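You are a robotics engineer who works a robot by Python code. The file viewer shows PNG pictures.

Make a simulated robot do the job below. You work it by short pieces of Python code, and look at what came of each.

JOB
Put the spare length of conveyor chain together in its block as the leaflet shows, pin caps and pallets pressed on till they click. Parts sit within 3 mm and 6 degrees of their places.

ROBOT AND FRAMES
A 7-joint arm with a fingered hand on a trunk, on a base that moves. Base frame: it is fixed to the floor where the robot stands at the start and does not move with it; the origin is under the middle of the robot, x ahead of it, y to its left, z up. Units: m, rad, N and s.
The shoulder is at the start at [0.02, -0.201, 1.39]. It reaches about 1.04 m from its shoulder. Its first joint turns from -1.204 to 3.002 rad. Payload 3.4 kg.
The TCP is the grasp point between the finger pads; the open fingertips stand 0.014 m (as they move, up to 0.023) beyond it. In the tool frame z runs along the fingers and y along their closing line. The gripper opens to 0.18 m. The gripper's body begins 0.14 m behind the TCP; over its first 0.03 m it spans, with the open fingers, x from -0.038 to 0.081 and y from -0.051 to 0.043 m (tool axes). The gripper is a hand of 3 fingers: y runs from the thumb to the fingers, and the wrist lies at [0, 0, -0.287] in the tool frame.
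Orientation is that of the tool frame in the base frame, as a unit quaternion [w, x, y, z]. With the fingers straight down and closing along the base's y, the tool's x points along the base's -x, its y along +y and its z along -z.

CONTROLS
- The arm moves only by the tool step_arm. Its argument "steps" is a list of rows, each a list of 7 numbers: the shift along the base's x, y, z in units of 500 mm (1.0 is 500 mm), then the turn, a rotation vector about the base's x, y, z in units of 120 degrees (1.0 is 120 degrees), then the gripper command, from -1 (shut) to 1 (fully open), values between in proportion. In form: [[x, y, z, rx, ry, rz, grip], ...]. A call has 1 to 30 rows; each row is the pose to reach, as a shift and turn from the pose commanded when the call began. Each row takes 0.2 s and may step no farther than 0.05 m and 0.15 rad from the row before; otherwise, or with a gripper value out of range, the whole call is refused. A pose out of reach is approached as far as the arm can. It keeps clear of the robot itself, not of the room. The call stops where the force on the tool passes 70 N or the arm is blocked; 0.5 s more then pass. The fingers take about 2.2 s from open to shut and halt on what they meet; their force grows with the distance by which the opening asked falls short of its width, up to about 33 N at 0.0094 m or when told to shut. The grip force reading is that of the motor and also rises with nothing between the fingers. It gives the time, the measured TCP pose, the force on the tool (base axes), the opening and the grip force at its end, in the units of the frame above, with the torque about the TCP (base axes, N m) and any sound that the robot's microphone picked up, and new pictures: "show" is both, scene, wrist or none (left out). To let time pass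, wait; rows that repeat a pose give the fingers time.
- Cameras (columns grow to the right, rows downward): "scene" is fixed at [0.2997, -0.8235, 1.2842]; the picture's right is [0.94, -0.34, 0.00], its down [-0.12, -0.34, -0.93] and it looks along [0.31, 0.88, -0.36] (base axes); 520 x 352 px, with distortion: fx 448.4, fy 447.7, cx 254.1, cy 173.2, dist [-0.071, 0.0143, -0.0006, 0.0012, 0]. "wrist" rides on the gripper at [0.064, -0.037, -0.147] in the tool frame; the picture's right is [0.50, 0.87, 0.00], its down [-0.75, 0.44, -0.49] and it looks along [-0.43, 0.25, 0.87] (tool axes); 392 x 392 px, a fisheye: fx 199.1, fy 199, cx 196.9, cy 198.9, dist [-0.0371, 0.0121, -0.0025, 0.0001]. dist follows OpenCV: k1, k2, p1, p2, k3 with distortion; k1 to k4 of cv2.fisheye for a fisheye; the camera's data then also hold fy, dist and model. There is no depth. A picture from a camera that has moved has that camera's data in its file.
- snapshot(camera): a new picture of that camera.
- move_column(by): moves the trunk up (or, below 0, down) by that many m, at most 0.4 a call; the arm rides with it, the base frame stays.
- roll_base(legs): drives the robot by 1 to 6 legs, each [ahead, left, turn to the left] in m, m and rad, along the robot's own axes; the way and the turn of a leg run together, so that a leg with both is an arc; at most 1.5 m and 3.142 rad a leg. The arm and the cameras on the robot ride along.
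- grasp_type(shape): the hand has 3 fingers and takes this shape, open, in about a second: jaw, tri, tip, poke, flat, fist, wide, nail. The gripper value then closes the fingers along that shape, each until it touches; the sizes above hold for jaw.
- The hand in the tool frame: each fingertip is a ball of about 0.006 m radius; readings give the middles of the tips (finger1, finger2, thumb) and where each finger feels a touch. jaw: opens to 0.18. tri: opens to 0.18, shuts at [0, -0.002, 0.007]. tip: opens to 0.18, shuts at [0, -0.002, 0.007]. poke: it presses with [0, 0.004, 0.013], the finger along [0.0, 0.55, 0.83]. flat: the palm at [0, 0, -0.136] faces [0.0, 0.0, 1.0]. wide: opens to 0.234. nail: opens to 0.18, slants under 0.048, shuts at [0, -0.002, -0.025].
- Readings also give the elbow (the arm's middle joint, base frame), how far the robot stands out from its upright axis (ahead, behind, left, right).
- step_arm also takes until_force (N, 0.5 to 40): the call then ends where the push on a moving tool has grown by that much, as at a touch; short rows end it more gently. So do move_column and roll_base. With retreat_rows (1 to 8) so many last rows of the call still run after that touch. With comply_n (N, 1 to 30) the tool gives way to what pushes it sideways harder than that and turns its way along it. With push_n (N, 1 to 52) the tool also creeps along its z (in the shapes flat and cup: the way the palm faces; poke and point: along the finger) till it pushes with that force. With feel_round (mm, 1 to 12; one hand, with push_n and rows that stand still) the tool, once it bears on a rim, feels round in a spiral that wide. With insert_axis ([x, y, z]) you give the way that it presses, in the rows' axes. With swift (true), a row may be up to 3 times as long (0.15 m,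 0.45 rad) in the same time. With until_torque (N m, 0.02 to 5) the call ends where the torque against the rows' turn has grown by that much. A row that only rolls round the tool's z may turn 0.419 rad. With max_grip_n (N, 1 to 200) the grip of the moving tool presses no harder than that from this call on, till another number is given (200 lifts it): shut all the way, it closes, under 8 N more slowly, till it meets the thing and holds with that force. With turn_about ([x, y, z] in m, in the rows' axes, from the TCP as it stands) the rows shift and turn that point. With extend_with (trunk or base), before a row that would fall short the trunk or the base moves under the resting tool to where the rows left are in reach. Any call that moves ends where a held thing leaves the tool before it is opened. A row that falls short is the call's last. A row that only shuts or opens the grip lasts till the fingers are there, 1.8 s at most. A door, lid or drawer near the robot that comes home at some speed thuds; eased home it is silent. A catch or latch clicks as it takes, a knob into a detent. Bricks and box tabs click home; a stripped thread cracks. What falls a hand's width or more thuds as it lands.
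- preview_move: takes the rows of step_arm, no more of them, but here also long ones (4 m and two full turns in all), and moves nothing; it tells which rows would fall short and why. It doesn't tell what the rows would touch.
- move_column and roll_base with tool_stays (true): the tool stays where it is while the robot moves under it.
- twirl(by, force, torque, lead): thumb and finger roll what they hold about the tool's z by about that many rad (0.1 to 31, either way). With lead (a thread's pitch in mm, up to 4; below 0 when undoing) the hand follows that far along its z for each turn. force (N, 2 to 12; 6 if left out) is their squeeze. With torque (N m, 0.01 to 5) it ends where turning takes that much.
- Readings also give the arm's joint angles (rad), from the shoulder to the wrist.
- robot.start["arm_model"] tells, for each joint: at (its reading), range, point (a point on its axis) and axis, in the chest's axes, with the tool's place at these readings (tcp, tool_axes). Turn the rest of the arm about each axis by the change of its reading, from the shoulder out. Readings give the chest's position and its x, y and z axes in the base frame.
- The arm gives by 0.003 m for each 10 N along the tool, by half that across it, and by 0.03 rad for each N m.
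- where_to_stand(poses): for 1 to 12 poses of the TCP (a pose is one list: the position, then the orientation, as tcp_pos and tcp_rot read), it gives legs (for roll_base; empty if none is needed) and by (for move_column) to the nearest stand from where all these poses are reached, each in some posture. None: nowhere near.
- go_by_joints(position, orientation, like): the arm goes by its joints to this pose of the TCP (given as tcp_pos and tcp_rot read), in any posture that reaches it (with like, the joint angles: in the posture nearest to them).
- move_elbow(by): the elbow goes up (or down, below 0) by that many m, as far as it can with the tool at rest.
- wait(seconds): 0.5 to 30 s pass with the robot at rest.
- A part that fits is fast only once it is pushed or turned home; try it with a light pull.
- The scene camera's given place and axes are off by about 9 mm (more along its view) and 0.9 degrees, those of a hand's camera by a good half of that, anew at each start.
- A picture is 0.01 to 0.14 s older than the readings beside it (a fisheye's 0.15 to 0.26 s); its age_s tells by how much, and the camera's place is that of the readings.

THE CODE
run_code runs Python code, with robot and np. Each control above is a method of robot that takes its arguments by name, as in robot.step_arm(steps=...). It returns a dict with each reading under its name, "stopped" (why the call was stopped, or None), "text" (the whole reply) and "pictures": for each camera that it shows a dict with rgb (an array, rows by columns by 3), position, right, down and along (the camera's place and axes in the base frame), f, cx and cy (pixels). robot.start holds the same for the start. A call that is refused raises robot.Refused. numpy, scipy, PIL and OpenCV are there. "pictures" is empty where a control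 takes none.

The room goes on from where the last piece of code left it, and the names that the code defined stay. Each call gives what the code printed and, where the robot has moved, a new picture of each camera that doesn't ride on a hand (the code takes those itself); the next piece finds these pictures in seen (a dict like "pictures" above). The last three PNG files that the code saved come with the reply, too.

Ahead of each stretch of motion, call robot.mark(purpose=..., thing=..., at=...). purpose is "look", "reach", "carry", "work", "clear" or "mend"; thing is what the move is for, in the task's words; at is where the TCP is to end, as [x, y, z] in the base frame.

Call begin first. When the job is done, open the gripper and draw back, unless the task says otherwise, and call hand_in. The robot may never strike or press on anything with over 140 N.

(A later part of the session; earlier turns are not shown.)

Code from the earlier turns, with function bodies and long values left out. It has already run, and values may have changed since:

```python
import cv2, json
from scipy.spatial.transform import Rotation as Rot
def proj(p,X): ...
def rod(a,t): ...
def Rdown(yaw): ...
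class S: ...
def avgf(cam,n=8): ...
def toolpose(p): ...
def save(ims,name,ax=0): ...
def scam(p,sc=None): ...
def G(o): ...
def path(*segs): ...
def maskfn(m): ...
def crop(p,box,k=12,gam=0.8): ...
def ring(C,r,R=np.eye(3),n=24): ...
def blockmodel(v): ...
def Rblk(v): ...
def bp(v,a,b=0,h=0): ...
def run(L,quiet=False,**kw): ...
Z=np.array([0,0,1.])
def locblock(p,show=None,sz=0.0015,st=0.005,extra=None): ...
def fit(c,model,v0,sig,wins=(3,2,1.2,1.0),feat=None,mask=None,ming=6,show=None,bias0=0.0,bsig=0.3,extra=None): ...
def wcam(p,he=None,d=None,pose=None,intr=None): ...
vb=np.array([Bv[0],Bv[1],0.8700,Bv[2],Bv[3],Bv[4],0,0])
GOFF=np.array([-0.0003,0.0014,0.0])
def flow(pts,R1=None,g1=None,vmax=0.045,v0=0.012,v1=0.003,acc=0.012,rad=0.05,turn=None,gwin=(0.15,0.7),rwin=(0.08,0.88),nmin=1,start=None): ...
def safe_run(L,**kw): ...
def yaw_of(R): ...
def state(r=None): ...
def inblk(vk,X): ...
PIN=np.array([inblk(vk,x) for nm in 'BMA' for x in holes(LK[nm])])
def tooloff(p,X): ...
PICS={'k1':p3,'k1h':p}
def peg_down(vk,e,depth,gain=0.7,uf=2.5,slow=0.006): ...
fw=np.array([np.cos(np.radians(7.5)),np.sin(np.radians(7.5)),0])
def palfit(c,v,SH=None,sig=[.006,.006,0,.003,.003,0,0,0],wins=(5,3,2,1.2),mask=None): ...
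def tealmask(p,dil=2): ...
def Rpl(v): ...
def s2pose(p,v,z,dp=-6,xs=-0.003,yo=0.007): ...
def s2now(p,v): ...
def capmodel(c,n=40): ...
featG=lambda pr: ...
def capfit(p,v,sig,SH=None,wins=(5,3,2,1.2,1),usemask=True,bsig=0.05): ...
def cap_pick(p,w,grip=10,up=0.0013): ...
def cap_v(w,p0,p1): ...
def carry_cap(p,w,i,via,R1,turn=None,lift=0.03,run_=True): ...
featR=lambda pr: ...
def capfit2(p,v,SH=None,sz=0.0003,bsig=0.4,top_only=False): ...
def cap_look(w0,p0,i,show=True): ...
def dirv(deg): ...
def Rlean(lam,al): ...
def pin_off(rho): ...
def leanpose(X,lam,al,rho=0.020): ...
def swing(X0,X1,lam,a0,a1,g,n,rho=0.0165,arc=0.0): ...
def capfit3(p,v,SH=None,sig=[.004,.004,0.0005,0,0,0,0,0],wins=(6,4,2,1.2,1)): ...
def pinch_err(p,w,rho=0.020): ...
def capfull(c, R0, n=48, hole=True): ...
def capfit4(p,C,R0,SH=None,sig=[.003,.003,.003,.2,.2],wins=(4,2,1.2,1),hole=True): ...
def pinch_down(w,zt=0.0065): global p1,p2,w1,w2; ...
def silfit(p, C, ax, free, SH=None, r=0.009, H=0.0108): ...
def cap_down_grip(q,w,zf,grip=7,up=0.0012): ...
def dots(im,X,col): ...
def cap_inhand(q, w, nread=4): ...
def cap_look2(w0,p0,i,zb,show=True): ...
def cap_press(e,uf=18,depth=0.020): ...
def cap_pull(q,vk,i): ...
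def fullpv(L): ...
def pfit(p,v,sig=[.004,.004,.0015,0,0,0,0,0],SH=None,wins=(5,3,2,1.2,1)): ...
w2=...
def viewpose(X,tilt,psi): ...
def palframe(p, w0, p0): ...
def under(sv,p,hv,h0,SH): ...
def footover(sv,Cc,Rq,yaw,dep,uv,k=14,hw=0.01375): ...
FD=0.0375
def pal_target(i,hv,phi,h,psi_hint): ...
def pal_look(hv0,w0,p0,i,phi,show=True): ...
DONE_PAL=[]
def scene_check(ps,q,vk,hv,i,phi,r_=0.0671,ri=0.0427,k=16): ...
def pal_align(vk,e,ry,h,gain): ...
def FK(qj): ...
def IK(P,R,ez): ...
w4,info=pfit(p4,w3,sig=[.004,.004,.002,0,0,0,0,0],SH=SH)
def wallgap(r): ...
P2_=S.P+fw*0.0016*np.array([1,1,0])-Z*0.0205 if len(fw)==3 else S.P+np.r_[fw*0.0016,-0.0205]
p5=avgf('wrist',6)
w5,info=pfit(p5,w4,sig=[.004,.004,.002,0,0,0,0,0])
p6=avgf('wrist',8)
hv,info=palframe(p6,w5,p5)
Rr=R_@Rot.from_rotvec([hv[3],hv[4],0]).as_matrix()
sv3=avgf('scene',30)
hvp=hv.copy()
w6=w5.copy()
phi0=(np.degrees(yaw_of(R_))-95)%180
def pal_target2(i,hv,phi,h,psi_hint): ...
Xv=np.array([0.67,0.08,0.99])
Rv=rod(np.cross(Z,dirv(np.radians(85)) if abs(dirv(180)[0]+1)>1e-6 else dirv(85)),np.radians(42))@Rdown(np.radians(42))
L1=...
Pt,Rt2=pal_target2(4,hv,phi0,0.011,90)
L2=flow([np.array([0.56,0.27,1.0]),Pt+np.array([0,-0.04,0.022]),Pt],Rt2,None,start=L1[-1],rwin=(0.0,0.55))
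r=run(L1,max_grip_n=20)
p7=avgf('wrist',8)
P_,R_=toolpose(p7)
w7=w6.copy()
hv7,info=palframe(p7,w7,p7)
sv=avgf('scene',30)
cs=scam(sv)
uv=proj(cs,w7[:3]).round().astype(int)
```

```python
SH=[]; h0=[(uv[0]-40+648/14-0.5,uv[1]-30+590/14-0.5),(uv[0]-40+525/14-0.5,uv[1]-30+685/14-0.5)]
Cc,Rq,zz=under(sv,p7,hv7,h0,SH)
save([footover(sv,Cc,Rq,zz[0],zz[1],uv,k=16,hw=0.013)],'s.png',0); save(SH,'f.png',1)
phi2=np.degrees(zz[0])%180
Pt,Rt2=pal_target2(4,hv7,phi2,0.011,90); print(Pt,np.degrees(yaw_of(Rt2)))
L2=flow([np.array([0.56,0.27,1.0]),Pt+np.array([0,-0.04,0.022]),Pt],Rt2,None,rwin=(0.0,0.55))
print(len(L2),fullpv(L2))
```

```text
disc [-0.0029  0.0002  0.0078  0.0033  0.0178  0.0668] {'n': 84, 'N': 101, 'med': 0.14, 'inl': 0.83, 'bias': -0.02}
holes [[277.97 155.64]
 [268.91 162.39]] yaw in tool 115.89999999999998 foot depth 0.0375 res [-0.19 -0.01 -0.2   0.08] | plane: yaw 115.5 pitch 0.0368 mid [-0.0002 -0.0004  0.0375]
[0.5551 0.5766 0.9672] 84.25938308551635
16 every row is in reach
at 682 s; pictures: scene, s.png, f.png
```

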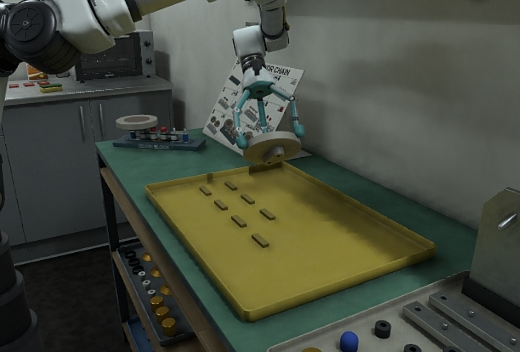

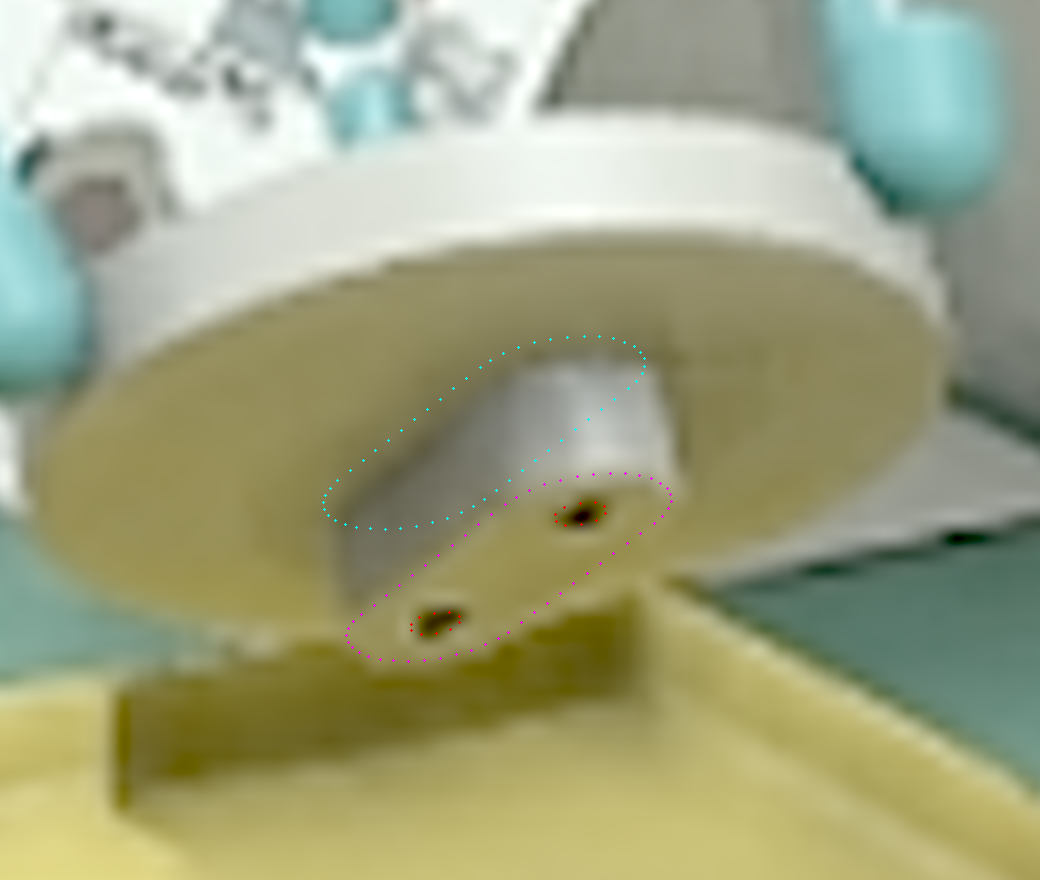

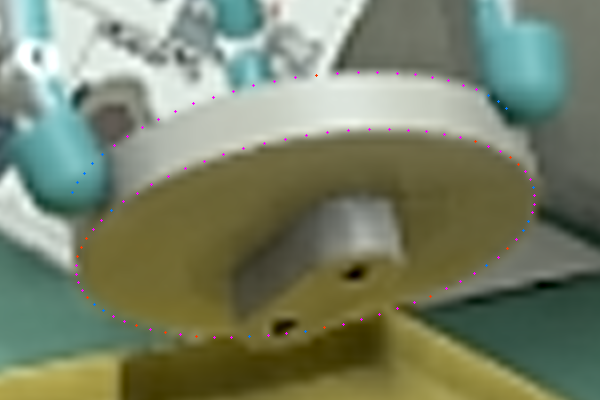

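```python
phi2=115.7; PICS['pal2']=sv
Pt,Rt2=pal_target2(4,hv7,phi2,0.011,90)
L2=flow([np.array([0.57,0.25,0.995]),Pt+np.array([0,-0.04,0.02]),Pt],Rt2,None,rwin=(0.0,0.5))
robot.mark(purpose='carry',thing='pallet',at=(Pt-Z*0.022).round(3).tolist())
r=safe_run(L2)
if r is not None:
    state(); q,vk,hv,e,ry=pal_look(hv7,w6,p6,4,phi2)
```

```text
{'stopped': None, 'tcp_pos': [0.555, 0.5774, 0.966], 'ft_force': [-0.4, 0.9, -2.3], 'opening': 0.1247, 'finger_force': 15.9}
   touch : [[0.057, 0.0336, 0.008], [-0.0587, 0.0338, 0.0067], [0.0002, -0.0653, 0.0064]]
   joints allow a turn about the tool's z of : [1.396, -4.538]
t 686.1 elbow [0.519, 0.2245, 1.376] q [-1.061, 2.553, 0.625, 1.178, -0.937, 1.138, 1.517] tips [[0.0606, 0.0364, 0.0069], [-0.0613, 0.0354, 0.0073], [-0.0003, -0.0696, 0.007]]
in hand [-0.0009  0.0003  0.0016 -0.0207  0.0499] 0.12 block {'n': 14, 'N': 168, 'med': 0.12, 'inl': 1.0, 'bias': 0.0} err [ 2.39 -0.21 11.57] yaw -1.02 tilt [-0.6  0.5]
at 686 s; pictures: scene, f.png, w.png
```

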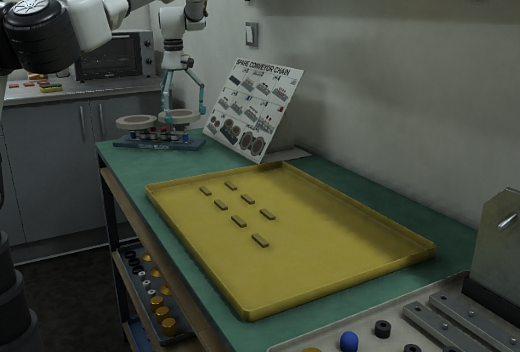

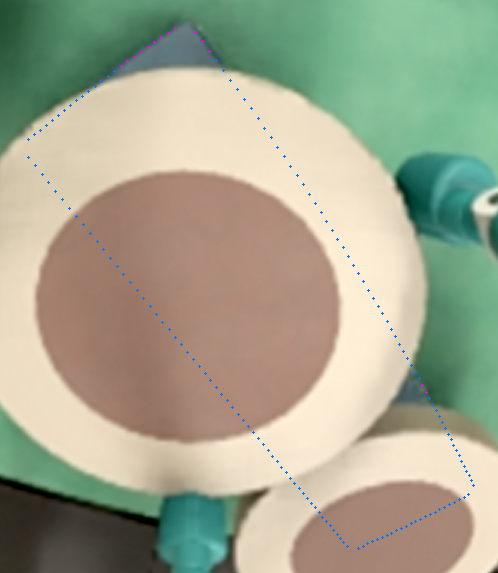

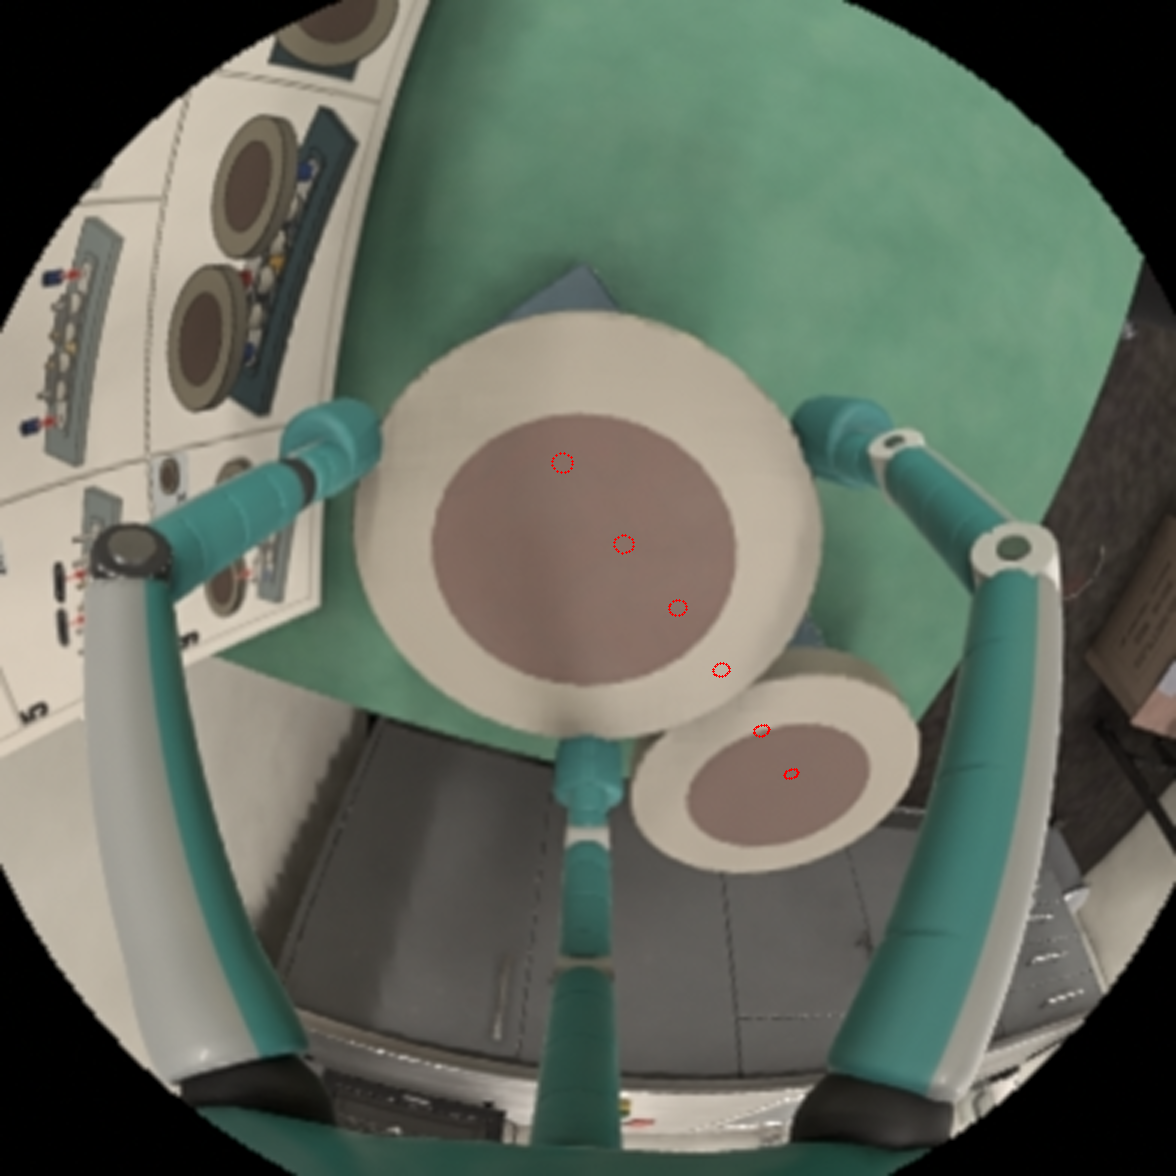

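```python
ps=avgf('scene',20); scene_check(ps,q,vk,hv,4,phi2)
save([crop(ps,(110,95,220,160),10)],'s2.png',0)
print(vk.round(4))
print(fullpv(path((S.P-Z*0.035,S.R,None,6))))
```

```text
disc shift right/down mm [-0.51  0.41] {'n': 163, 'N': 192, 'med': 0.15, 'inl': 0.96, 'bias': -0.01} pins shift right [-7.44 -6.63 -1.75 -1.13 -0.96  5.22] right in block [ 0.98  0.18 -0.01]
[ 0.4872  0.617   0.87   -0.5368  0.2957  0.0869  0.0001 -0.0002]
every row is in reach
at 686 s; pictures: scene, s.png, s2.png
```

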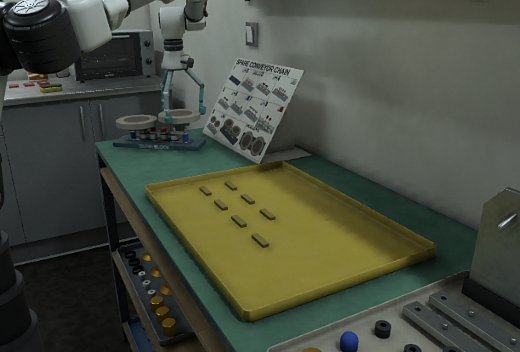

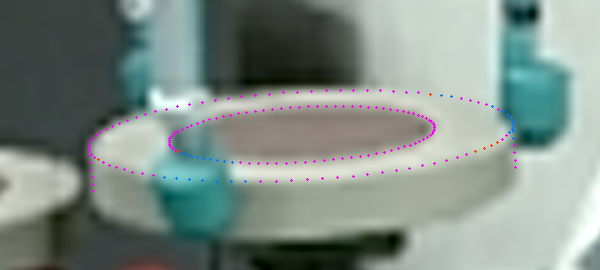

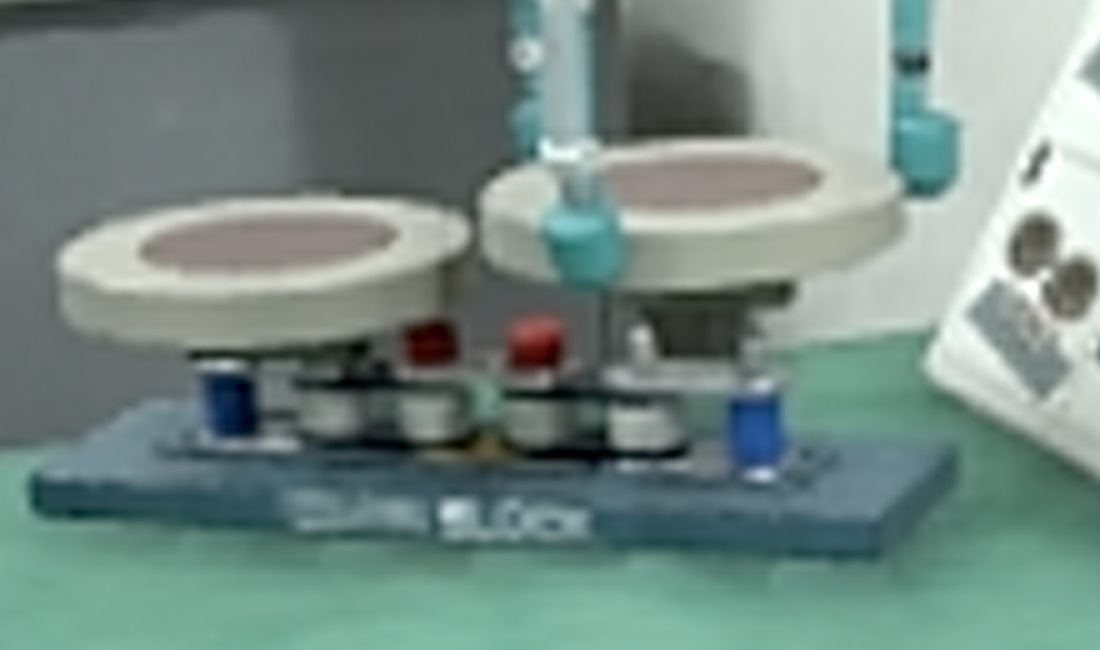

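```python
def locblock2(q,hv,SH=None):
    c=wcam(q); P,R=toolpose(q); Rr=R@Rot.from_rotvec([hv[3],hv[4],0]).as_matrix(); C=P+R@(hv[:3]+GOFF)
    m=np.zeros((392,392),np.uint8); pts=np.r_[proj(c,ring(C,0.0671,np.eye(3),60)),proj(c,ring(C+Rr[:,2]*0.018,0.0671,np.eye(3),60))]
    cv2.fillConvexPoly(m,cv2.convexHull(pts.round().astype(np.int32)),1); m=(cv2.dilate(m,np.ones((5,5),np.uint8))>0)|tealmask(q,1)
    m1=np.zeros((392,392),np.uint8); Cx=DONE_PAL[0]; pts=np.r_[proj(c,ring(Cx,0.0671,np.eye(3),60)),proj(c,ring(Cx-Z*0.018,0.0671,np.eye(3),60))]
    cv2.fillConvexPoly(m1,cv2.convexHull(pts.round().astype(np.int32)),1); m1=(cv2.dilate(m1,np.ones((5,5),np.uint8))>0)|m
    f0,f1=maskfn(m),maskfn(m1); n=48; a=np.arange(n)/n*2*np.pi; U0=np.c_[np.cos(a),np.sin(a),0*a]
    def mod(v):
        X,N,pl=blockmodel(v); Rb=Rblk(v); Cq=bp(v,-0.0739+v[8],-0.0004+v[9],0.0706+v[10]); U=U0@(Rb@Rot.from_rotvec([v[11],v[12],0]).as_matrix()).T
        return np.r_[X,Cq+U*0.0671,Cq+U*0.0427],np.r_[N,U,-U],np.zeros(len(X)+2*n)
    def mk(uv,X): return np.r_[f1(uv[:168],X[:168]),f0(uv[168:],X[168:])]
    v,info=fit(c,mod,np.r_[vb,0,0,0,0,0],[.003,.003,.0015,.005,0,0,.005,.005,.0006,.0006,.0005,.007,.007],mask=mk,show=SH,bsig=0.05,wins=(4,2.5,1.5,1,1))
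    return v,info
def pal_look2(hv0,phi,i=4,SH=None):
    q=avgf('wrist',10); P,R=toolpose(q); w_=w6.copy(); w_[:3]=P+R@(hv0[:3]+GOFF); hv,info=palframe(q,w_,q)
    v,inf2=locblock2(q,hv,SH); vk=v[:8]; Rr=R@Rot.from_rotvec([hv[3],hv[4],0]).as_matrix(); C=P+R@(hv[:3]+GOFF)
    F=C+Rr[:,2]*FD; e=inblk(vk,F)-(PIN[i]+PIN[i+1])/2
    u_=Rblk(vk).T@(Rr@np.array([np.cos(np.radians(phi)),np.sin(np.radians(phi)),0])); ry=(np.degrees(np.arctan2(u_[1],u_[0]))+90)%180-90; ax=Rblk(vk).T@-Rr[:,2]
    print('in hand',hv.round(4),'block',v.round(4),inf2,'\nerr',(e*1000).round(2),'yaw',round(ry,2),'tilt',np.degrees(ax[:2]).round(1))
    return q,vk,hv,e,ry
SH=[]; q,vk,hv,e,ry=pal_look2(hv,phi2,SH=SH); save(SH,'f.png',1)
```

```text
in hand [-0.0009  0.0003  0.0016 -0.0206  0.05  ] block [ 0.4884  0.6186  0.8702 -0.551   0.2957  0.0869 -0.0002 -0.0018 -0.0001 -0.      0.     -0.0005 -0.0021] {'n': 106, 'N': 264, 'med': 0.07, 'inl': 0.98, 'bias': 0.06} 
err [ 2.29 -1.02 11.27] yaw -0.21 tilt [-0.5  0.5]
at 686 s; pictures: f.png
```

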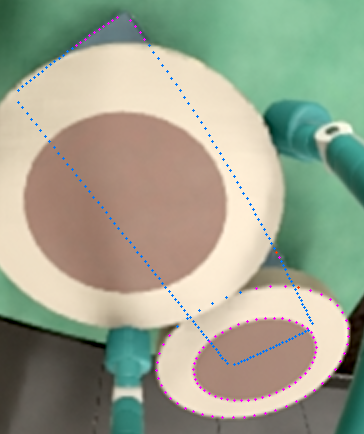

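```python
e=np.array([0.0025,-0.0008,e[2]])
robot.mark(purpose='carry',thing='pallet',at=(S.P-Z*0.022).round(3).tolist())
r=pal_align(vk,e,0,0.003,1.0); print(r['stopped'],r['tcp_pos'],r['ft_force'],r['elbow'],r['joint angles'])
SH=[]; q,vk,hv,e,ry=pal_look2(hv,phi2,SH=SH); save(SH,'f.png',1)
ps=avgf('scene',20); scene_check(ps,q,vk,hv,4,phi2); save([crop(ps,(150,100,210,150),16)],'s2.png',0)
```

```text
None [0.5523, 0.5794, 0.958] [-0.1, -0.1, -2.6] [0.5196, 0.2331, 1.3735] [-1.075, 2.562, 0.623, 1.175, -0.935, 1.124, 1.52]
in hand [-0.001   0.0003  0.0017 -0.0205  0.0479] block [ 0.488   0.6181  0.8696 -0.5531  0.2957  0.0869 -0.0005 -0.0016  0.     -0.0001 -0.     -0.002  -0.0031] {'n': 111, 'N': 264, 'med': 0.1, 'inl': 0.97, 'bias': 0.06} 
err [-0.81 -0.1   2.77] yaw -0.18 tilt [-0.6  0.3]
disc shift right/down mm [-0.79 -0.21] {'n': 159, 'N': 192, 'med': 0.15, 'inl': 0.91, 'bias': 0.02} pins shift right [-8.82 -7.23 -2.06 -1.7  -1.25  6.18] right in block [ 0.98  0.2  -0.01]
at 687 s; pictures: scene, f.png, s.png, s2.png
```

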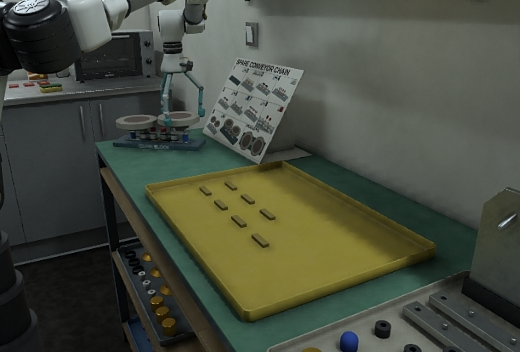

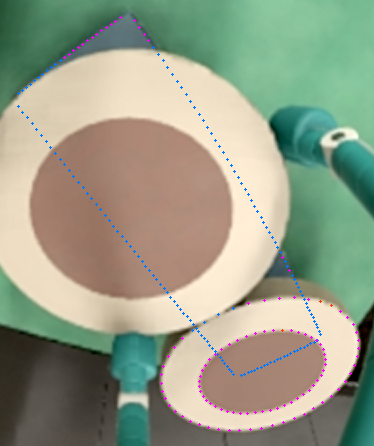

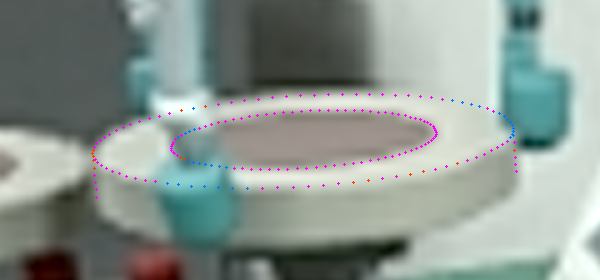

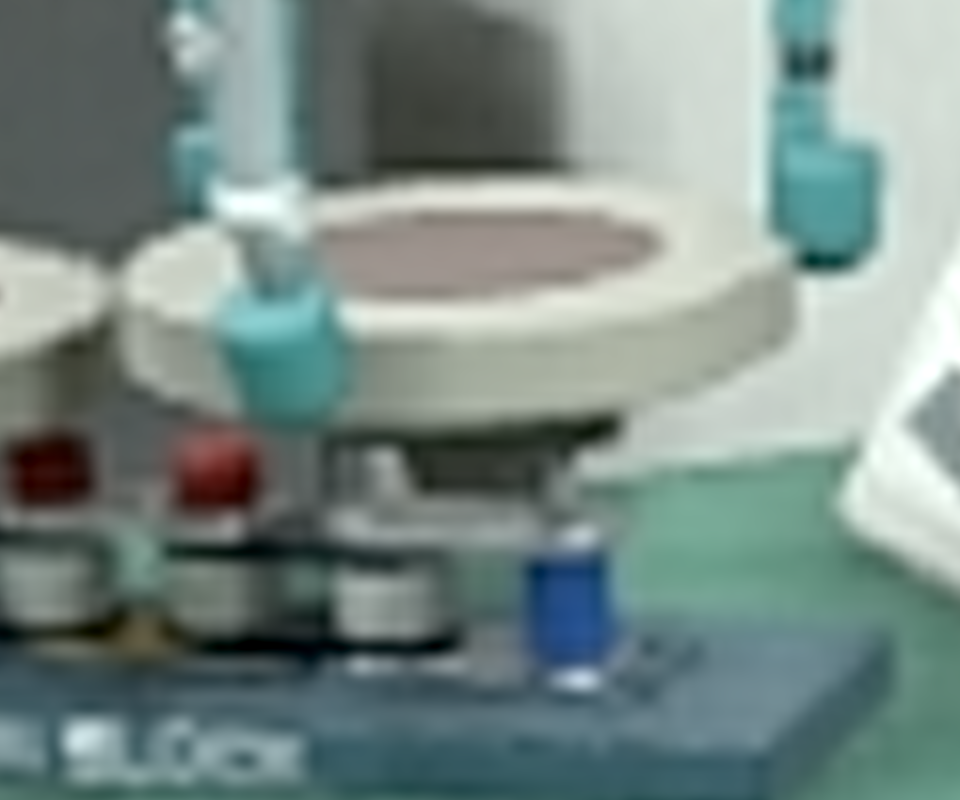

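```python
robot.mark(purpose='carry',thing='pallet',at=(S.P-Z*0.014).round(3).tolist())
r=peg_down(vk,e,0.0125,gain=0.35,uf=3.5,slow=0.006); print(r['ft_torque'],r['joint angles'],r['fingertips'])
q,vk,hv,e,ry=pal_look2(hv,phi2)
ps=avgf('scene',10); save([crop(ps,(110,100,220,155),10)],'s2.png',0)
```

```text
{'stopped': None, 'tcp_pos': [0.5544, 0.5793, 0.9446], 'ft_force': [-0.7, -0.1, -2.2], 'opening': 0.1246, 'finger_force': 16.2}
   touch : [[0.0569, 0.0336, 0.008], [-0.0585, 0.0344, 0.0069], [-0.0006, -0.0659, 0.0071]]
   joints allow a turn about the tool's z of : [1.396, -4.538]
[-0.04, 0.01, 0.02] [-1.098, 2.564, 0.618, 1.168, -0.935, 1.101, 1.517] [[0.0606, 0.0364, 0.0069], [-0.0613, 0.0354, 0.0073], [-0.0003, -0.0696, 0.007]]
in hand [-0.0008  0.0002  0.0016 -0.0232  0.0489] block [ 0.488   0.6179  0.8696 -0.5542  0.2957  0.0869  0.     -0.0018 -0.0003  0.     -0.0001  0.0002  0.0007] {'n': 116, 'N': 264, 'med': 0.09, 'inl': 0.93, 'bias': 0.05} 
err [  0.07   0.46 -11.28] yaw -0.12 tilt [-0.4  0.5]
at 689 s; pictures: scene, s2.png
```

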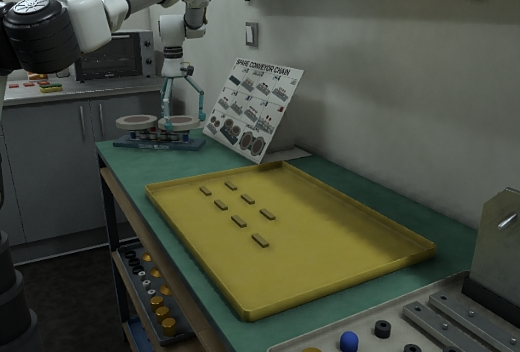

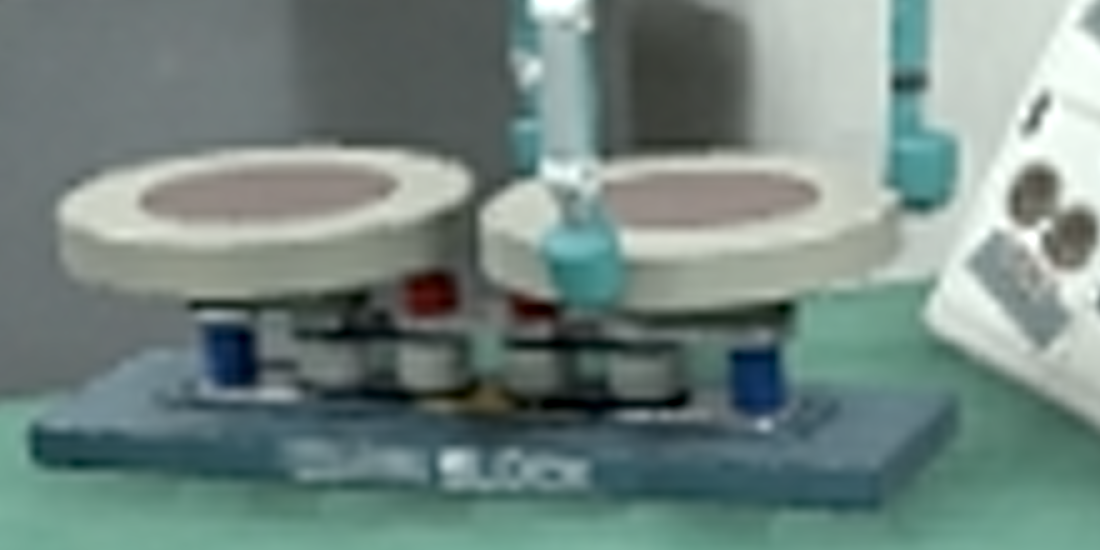

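```python
Ppre=S.P.copy()
robot.mark(purpose='work',thing='pallet',at=(S.P-Z*0.003).round(3).tolist())
g=G(0.115)
r=run(path((S.P-Z*0.0015,S.R,g,1),(S.P-Z*0.0115,S.R,g,7)),until_force=24,max_grip_n=28); print(r['ft_torque'],r['joint angles'],r['fingertips'])
q,vk,hv,e,ry=pal_look2(hv,phi2)
a=avgf('scene',10); save([crop(a,(110,100,220,155),10)],'s2.png',0)
```

```text
{'stopped': None, 'tcp_pos': [0.554, 0.5803, 0.9406], 'ft_force': [-0.3, -3.0, 12.1], 'opening': 0.1233, 'finger_force': 28.1}
   touch : [[0.0581, 0.0333, 0.0072], [-0.0585, 0.0349, 0.0076], [-0.0001, -0.0655, 0.0071]]
   joints allow a turn about the tool's z of : [1.396, -4.538]
   heard : snap
[-0.05, 0.07, 0.0] [-1.108, 2.566, 0.616, 1.162, -0.932, 1.093, 1.513] [[0.0606, 0.0364, 0.0069], [-0.0599, 0.0356, 0.0075], [0.0001, -0.0684, 0.0072]]
in hand [-0.0008  0.0002  0.0011 -0.0258  0.0465] block [ 0.488   0.6178  0.8694 -0.5542  0.2957  0.0869  0.     -0.0015 -0.0001 -0.0001 -0.0001 -0.0006 -0.0008] {'n': 114, 'N': 264, 'med': 0.11, 'inl': 0.95, 'bias': 0.06} 
err [ -0.19   0.15 -14.51] yaw -0.18 tilt [-0.1  0.3]
at 691 s; pictures: scene, s2.png
```

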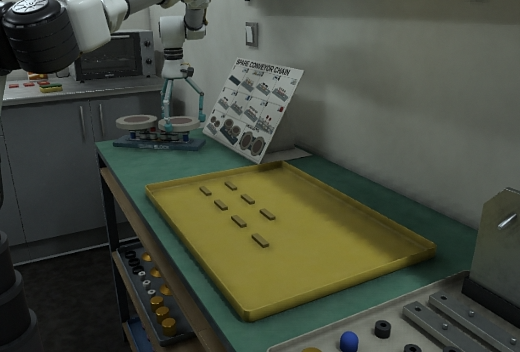

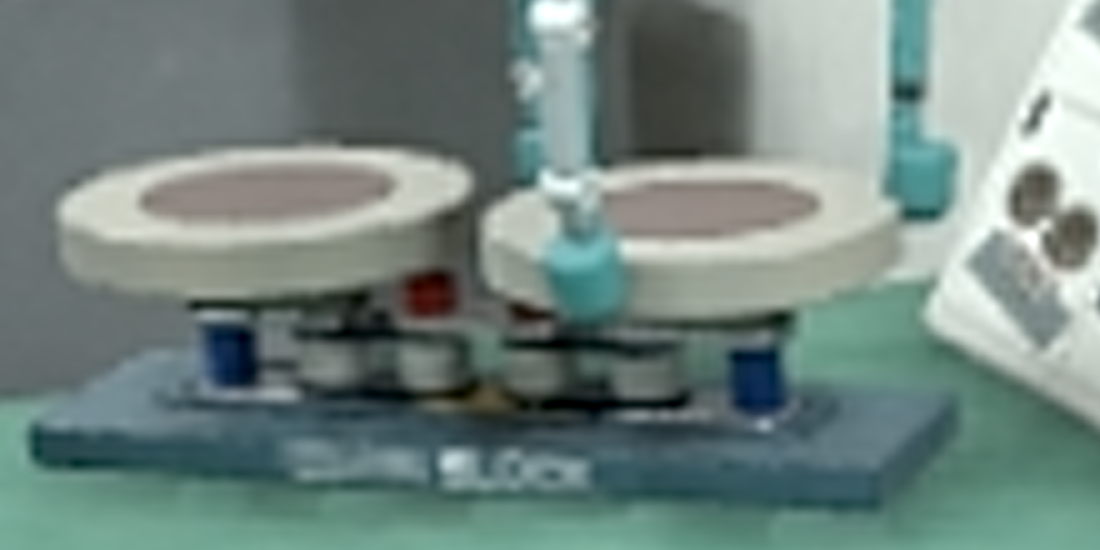

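```python
robot.mark(purpose='work',thing='pallet',at=(Ppre).round(3).tolist())
r=run(path((Ppre-Z*0.003,S.R,None,3),(Ppre+Z*0.0015,S.R,None,3),(Ppre+Z*0.0015,S.R,None,2)))
q,vk,hv,e,ry=pal_look2(hv,phi2)
b=avgf('scene',10); save([crop(a,(110,100,220,155),10),crop(b,(110,100,220,155),10)],'s2.png',0)
```

```text
{'stopped': None, 'tcp_pos': [0.5534, 0.5803, 0.9437], 'ft_force': [-1.7, 0.9, -6.3], 'opening': 0.1236, 'finger_force': 27.8}
   mean force : [-1.46, 0.4, -6.76]
   touch : [[0.057, 0.034, 0.0071], [-0.0581, 0.034, 0.0076], [0.0, -0.066, 0.0073]]
   joints allow a turn about the tool's z of : [1.396, -4.538]
in hand [-0.001   0.0004  0.0019 -0.0219  0.0488] block [ 0.4886  0.6184  0.8703 -0.5534  0.2957  0.0869 -0.0012 -0.0018 -0.0003  0.0001  0.     -0.0013 -0.0005] {'n': 116, 'N': 264, 'med': 0.11, 'inl': 0.96, 'bias': 0.07} 
err [ -0.    -0.09 -12.24] yaw -0.18 tilt [-0.5  0.4]
at 692 s; pictures: scene, s2.png
```

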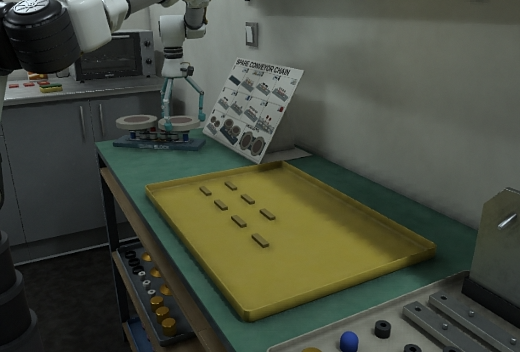

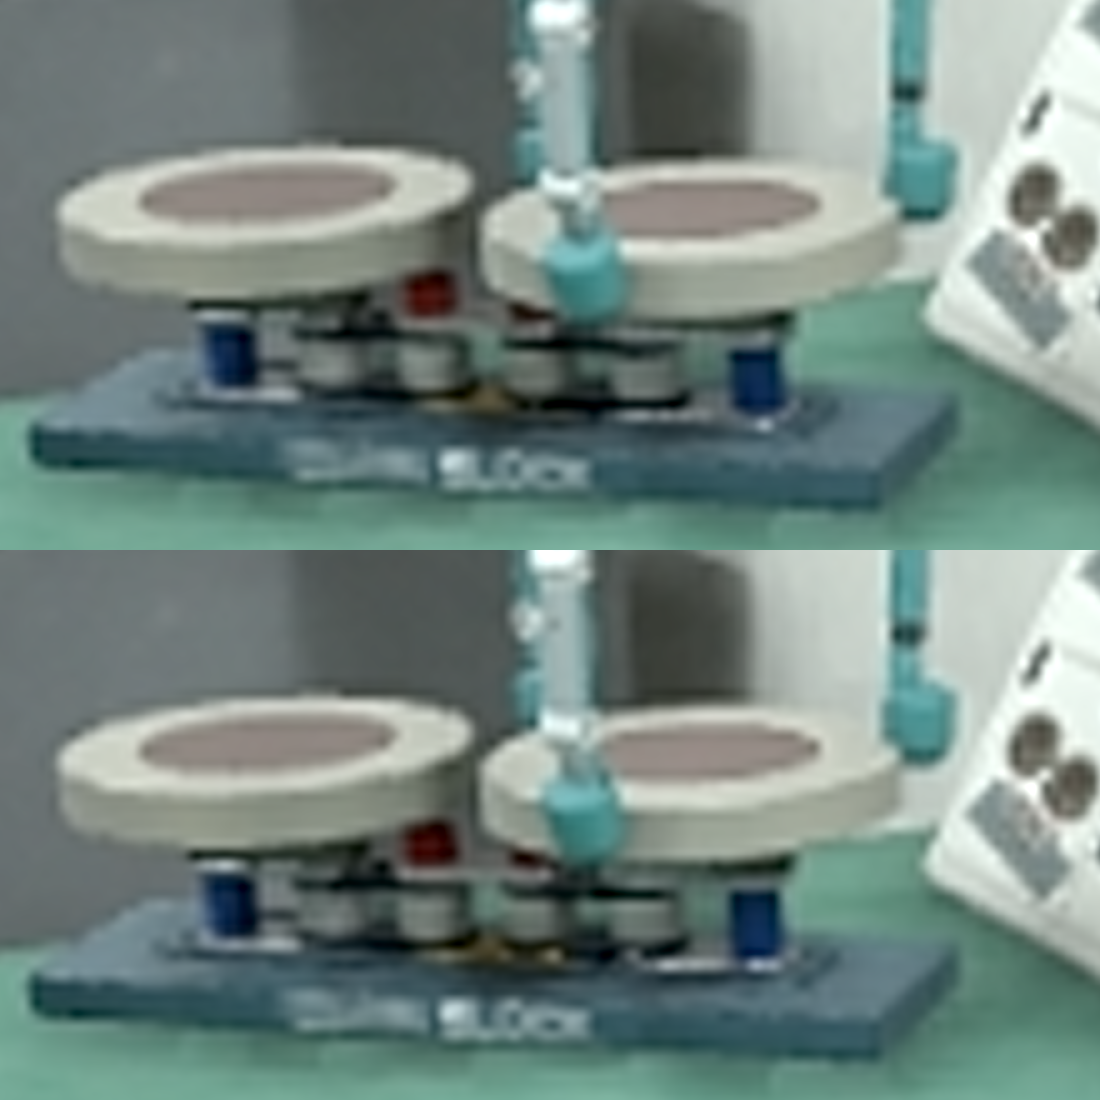

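```python
robot.mark(purpose='work',thing='pallet',at=(Ppre-Z*0.003).round(3).tolist())
r=run(path((Ppre-Z*0.0055,S.R,None,4)))
q,vk,hv,e,ry=pal_look2(hv,phi2)
End=np.array([0.52,0.36,1.03])
if not r['stopped'] and e[2]<-0.013:
    robot.mark(purpose='clear',thing='pallet',at=End.tolist())
    r=run([(S.P,S.R,G(0.152))]); print(r['fingertips'])
    L=flow([S.P+Z*0.075,End],None,1.0,v0=0.01,gwin=(0.25,0.8),v1=0.008); print(len(L),fullpv(L))
    r=safe_run(L); state()
fin=avgf('scene',20); qf=avgf('wrist',10)
save([crop(fin,(105,100,220,158),10)],'s2.png',0); save([crop(qf,(0,0,392,392),3)],'w.png',0)
```

```text
{'stopped': None, 'tcp_pos': [0.5535, 0.5782, 0.9404], 'ft_force': [-0.3, -1.4, 3.0], 'opening': 0.1234, 'finger_force': 28.0}
   touch : [[0.0573, 0.0333, 0.0073], [-0.0579, 0.0338, 0.0067], [0.0008, -0.0661, 0.007]]
   joints allow a turn about the tool's z of : [1.396, -4.538]
in hand [-0.0009  0.0003  0.0015 -0.0249  0.0467] block [ 0.4894  0.6187  0.8706 -0.5519  0.2957  0.0869 -0.0001 -0.001  -0.0001  0.      0.0001  0.0002 -0.0021] {'n': 112, 'N': 264, 'med': 0.1, 'inl': 0.96, 'bias': 0.07} 
err [ -0.03   0.16 -14.13] yaw -0.17 tilt [-0.2  0.3]
{'stopped': None, 'tcp_pos': [0.5529, 0.5788, 0.9412], 'ft_force': [0.3, 0.8, -0.2], 'opening': 0.1505, 'finger_force': 0.0}
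   mean force : [-0.37, -0.33, -0.48]
   joints allow a turn about the tool's z of : [1.396, -4.538]
[[0.0706, 0.041, 0.0068], [-0.0709, 0.0407, 0.0073], [0.0007, -0.0832, 0.007]]
10 every row is in reach
{'stopped': None, 'tcp_pos': [0.5191, 0.3604, 1.0288], 'ft_force': [-0.2, 0.1, 0.0], 'opening': 0.1775, 'finger_force': 0.0}
   joints allow a turn about the tool's z of : [1.571, -4.712]
t 698.6 elbow [0.5645, 0.01, 1.4142] q [-0.473, 2.098, 0.394, 1.894, -1.218, 1.244, 1.754] tips [[0.0823, 0.0486, 0.0069], [-0.0833, 0.0493, 0.0065], [0.0005, -0.0953, 0.007]]
at 699 s; pictures: scene, s2.png, w.png
```

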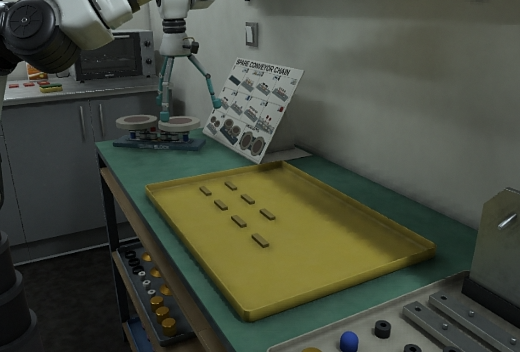

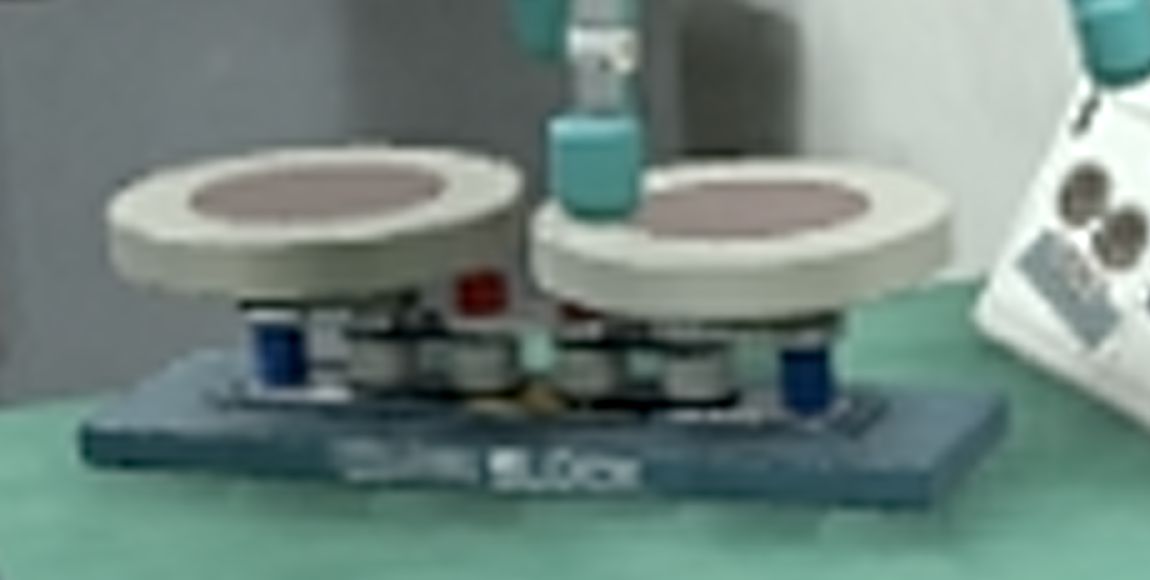

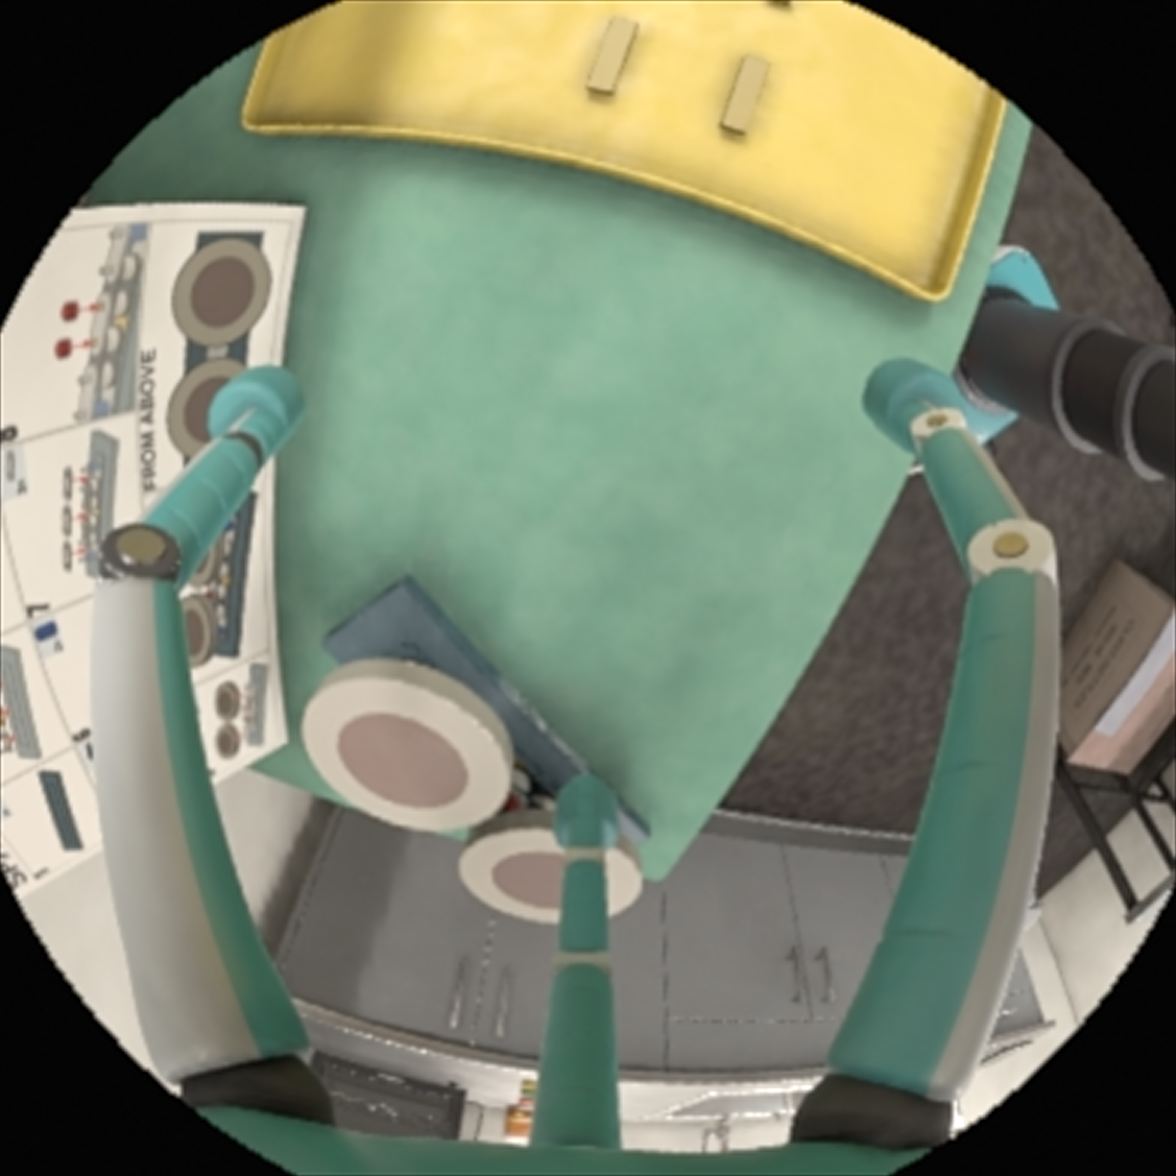

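```python
c=wcam(qf); SH=[]
m=np.zeros((392,392),np.uint8); Cs=[bp(vb,*((PIN[i]+PIN[i+1])/2)[:2],0.0706) for i in (0,4)]
for Cx in Cs:
    pts=np.r_[proj(c,ring(Cx,0.0671,np.eye(3),60)),proj(c,ring(Cx-Z*0.018,0.0671,np.eye(3),60))]; cv2.fillConvexPoly(m,cv2.convexHull(pts.round().astype(np.int32)),1)
m=cv2.dilate(m,np.ones((5,5),np.uint8))>0
vf,info=locblock(qf,SH,extra=m); print('block',vf.round(4),info)
cs=scam(fin)
for i,Cx in zip((0,4),Cs):
    w=w2.copy(); w[:3]=Cx; wf,info=pfit(qf,w,sig=[.003,.003,.001,0,0,0,.02,.02],SH=SH,wins=(3,2,1.2,1))
    ws,inf2=palfit(cs,w,None,sig=[.002,.002,.003,0,0,0,.02,.02],mask=maskfn(tealmask(fin,1)),wins=(2,1.2,1))
    print(i,'wrist: off mm',((inblk(vf,wf[:3])-np.r_[((PIN[i]+PIN[i+1])/2)[:2],0.0706])*1000).round(1),'tilt',np.degrees(wf[6:]).round(1),info['med'],'| scene',((ws[:3]-Cx)*1000).round(1),np.degrees(ws[6:]).round(1))
st=robot.start['pictures']['scene']['rgb']; print(st.shape)
from PIL import Image
g_=lambda im:(255*(np.asarray(im,float)/255)**0.7).astype(np.uint8)
Image.fromarray(np.vstack([cv2.resize(g_(st),None,fx=2,fy=2,interpolation=cv2.INTER_CUBIC),cv2.resize(g_(fin['rgb']),None,fx=2,fy=2,interpolation=cv2.INTER_CUBIC)])).save('cmp.png')
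save([crop(fin,(198,52,310,168),10)],'leaf.png',0)
```

```text
block [ 0.4902  0.6153  0.8706 -0.5495  0.2957  0.0869  0.003  -0.0016] {'n': 70, 'N': 168, 'med': 0.24, 'inl': 0.69, 'bias': 0.0}
0 wrist: off mm [ 0.2  0.8 -0. ] tilt [ 0.1 -0.1] 0.07 | scene [-1.7 -0.1  0.1] [0.2 0.2]
4 wrist: off mm [-0.3  0.3 -0. ] tilt [ 0.  -0.2] 0.14 | scene [-1.8  0.5 -0.4] [ 0.3 -0.2]
(352, 520, 3)
at 699 s; pictures: cmp.png, leaf.png
```

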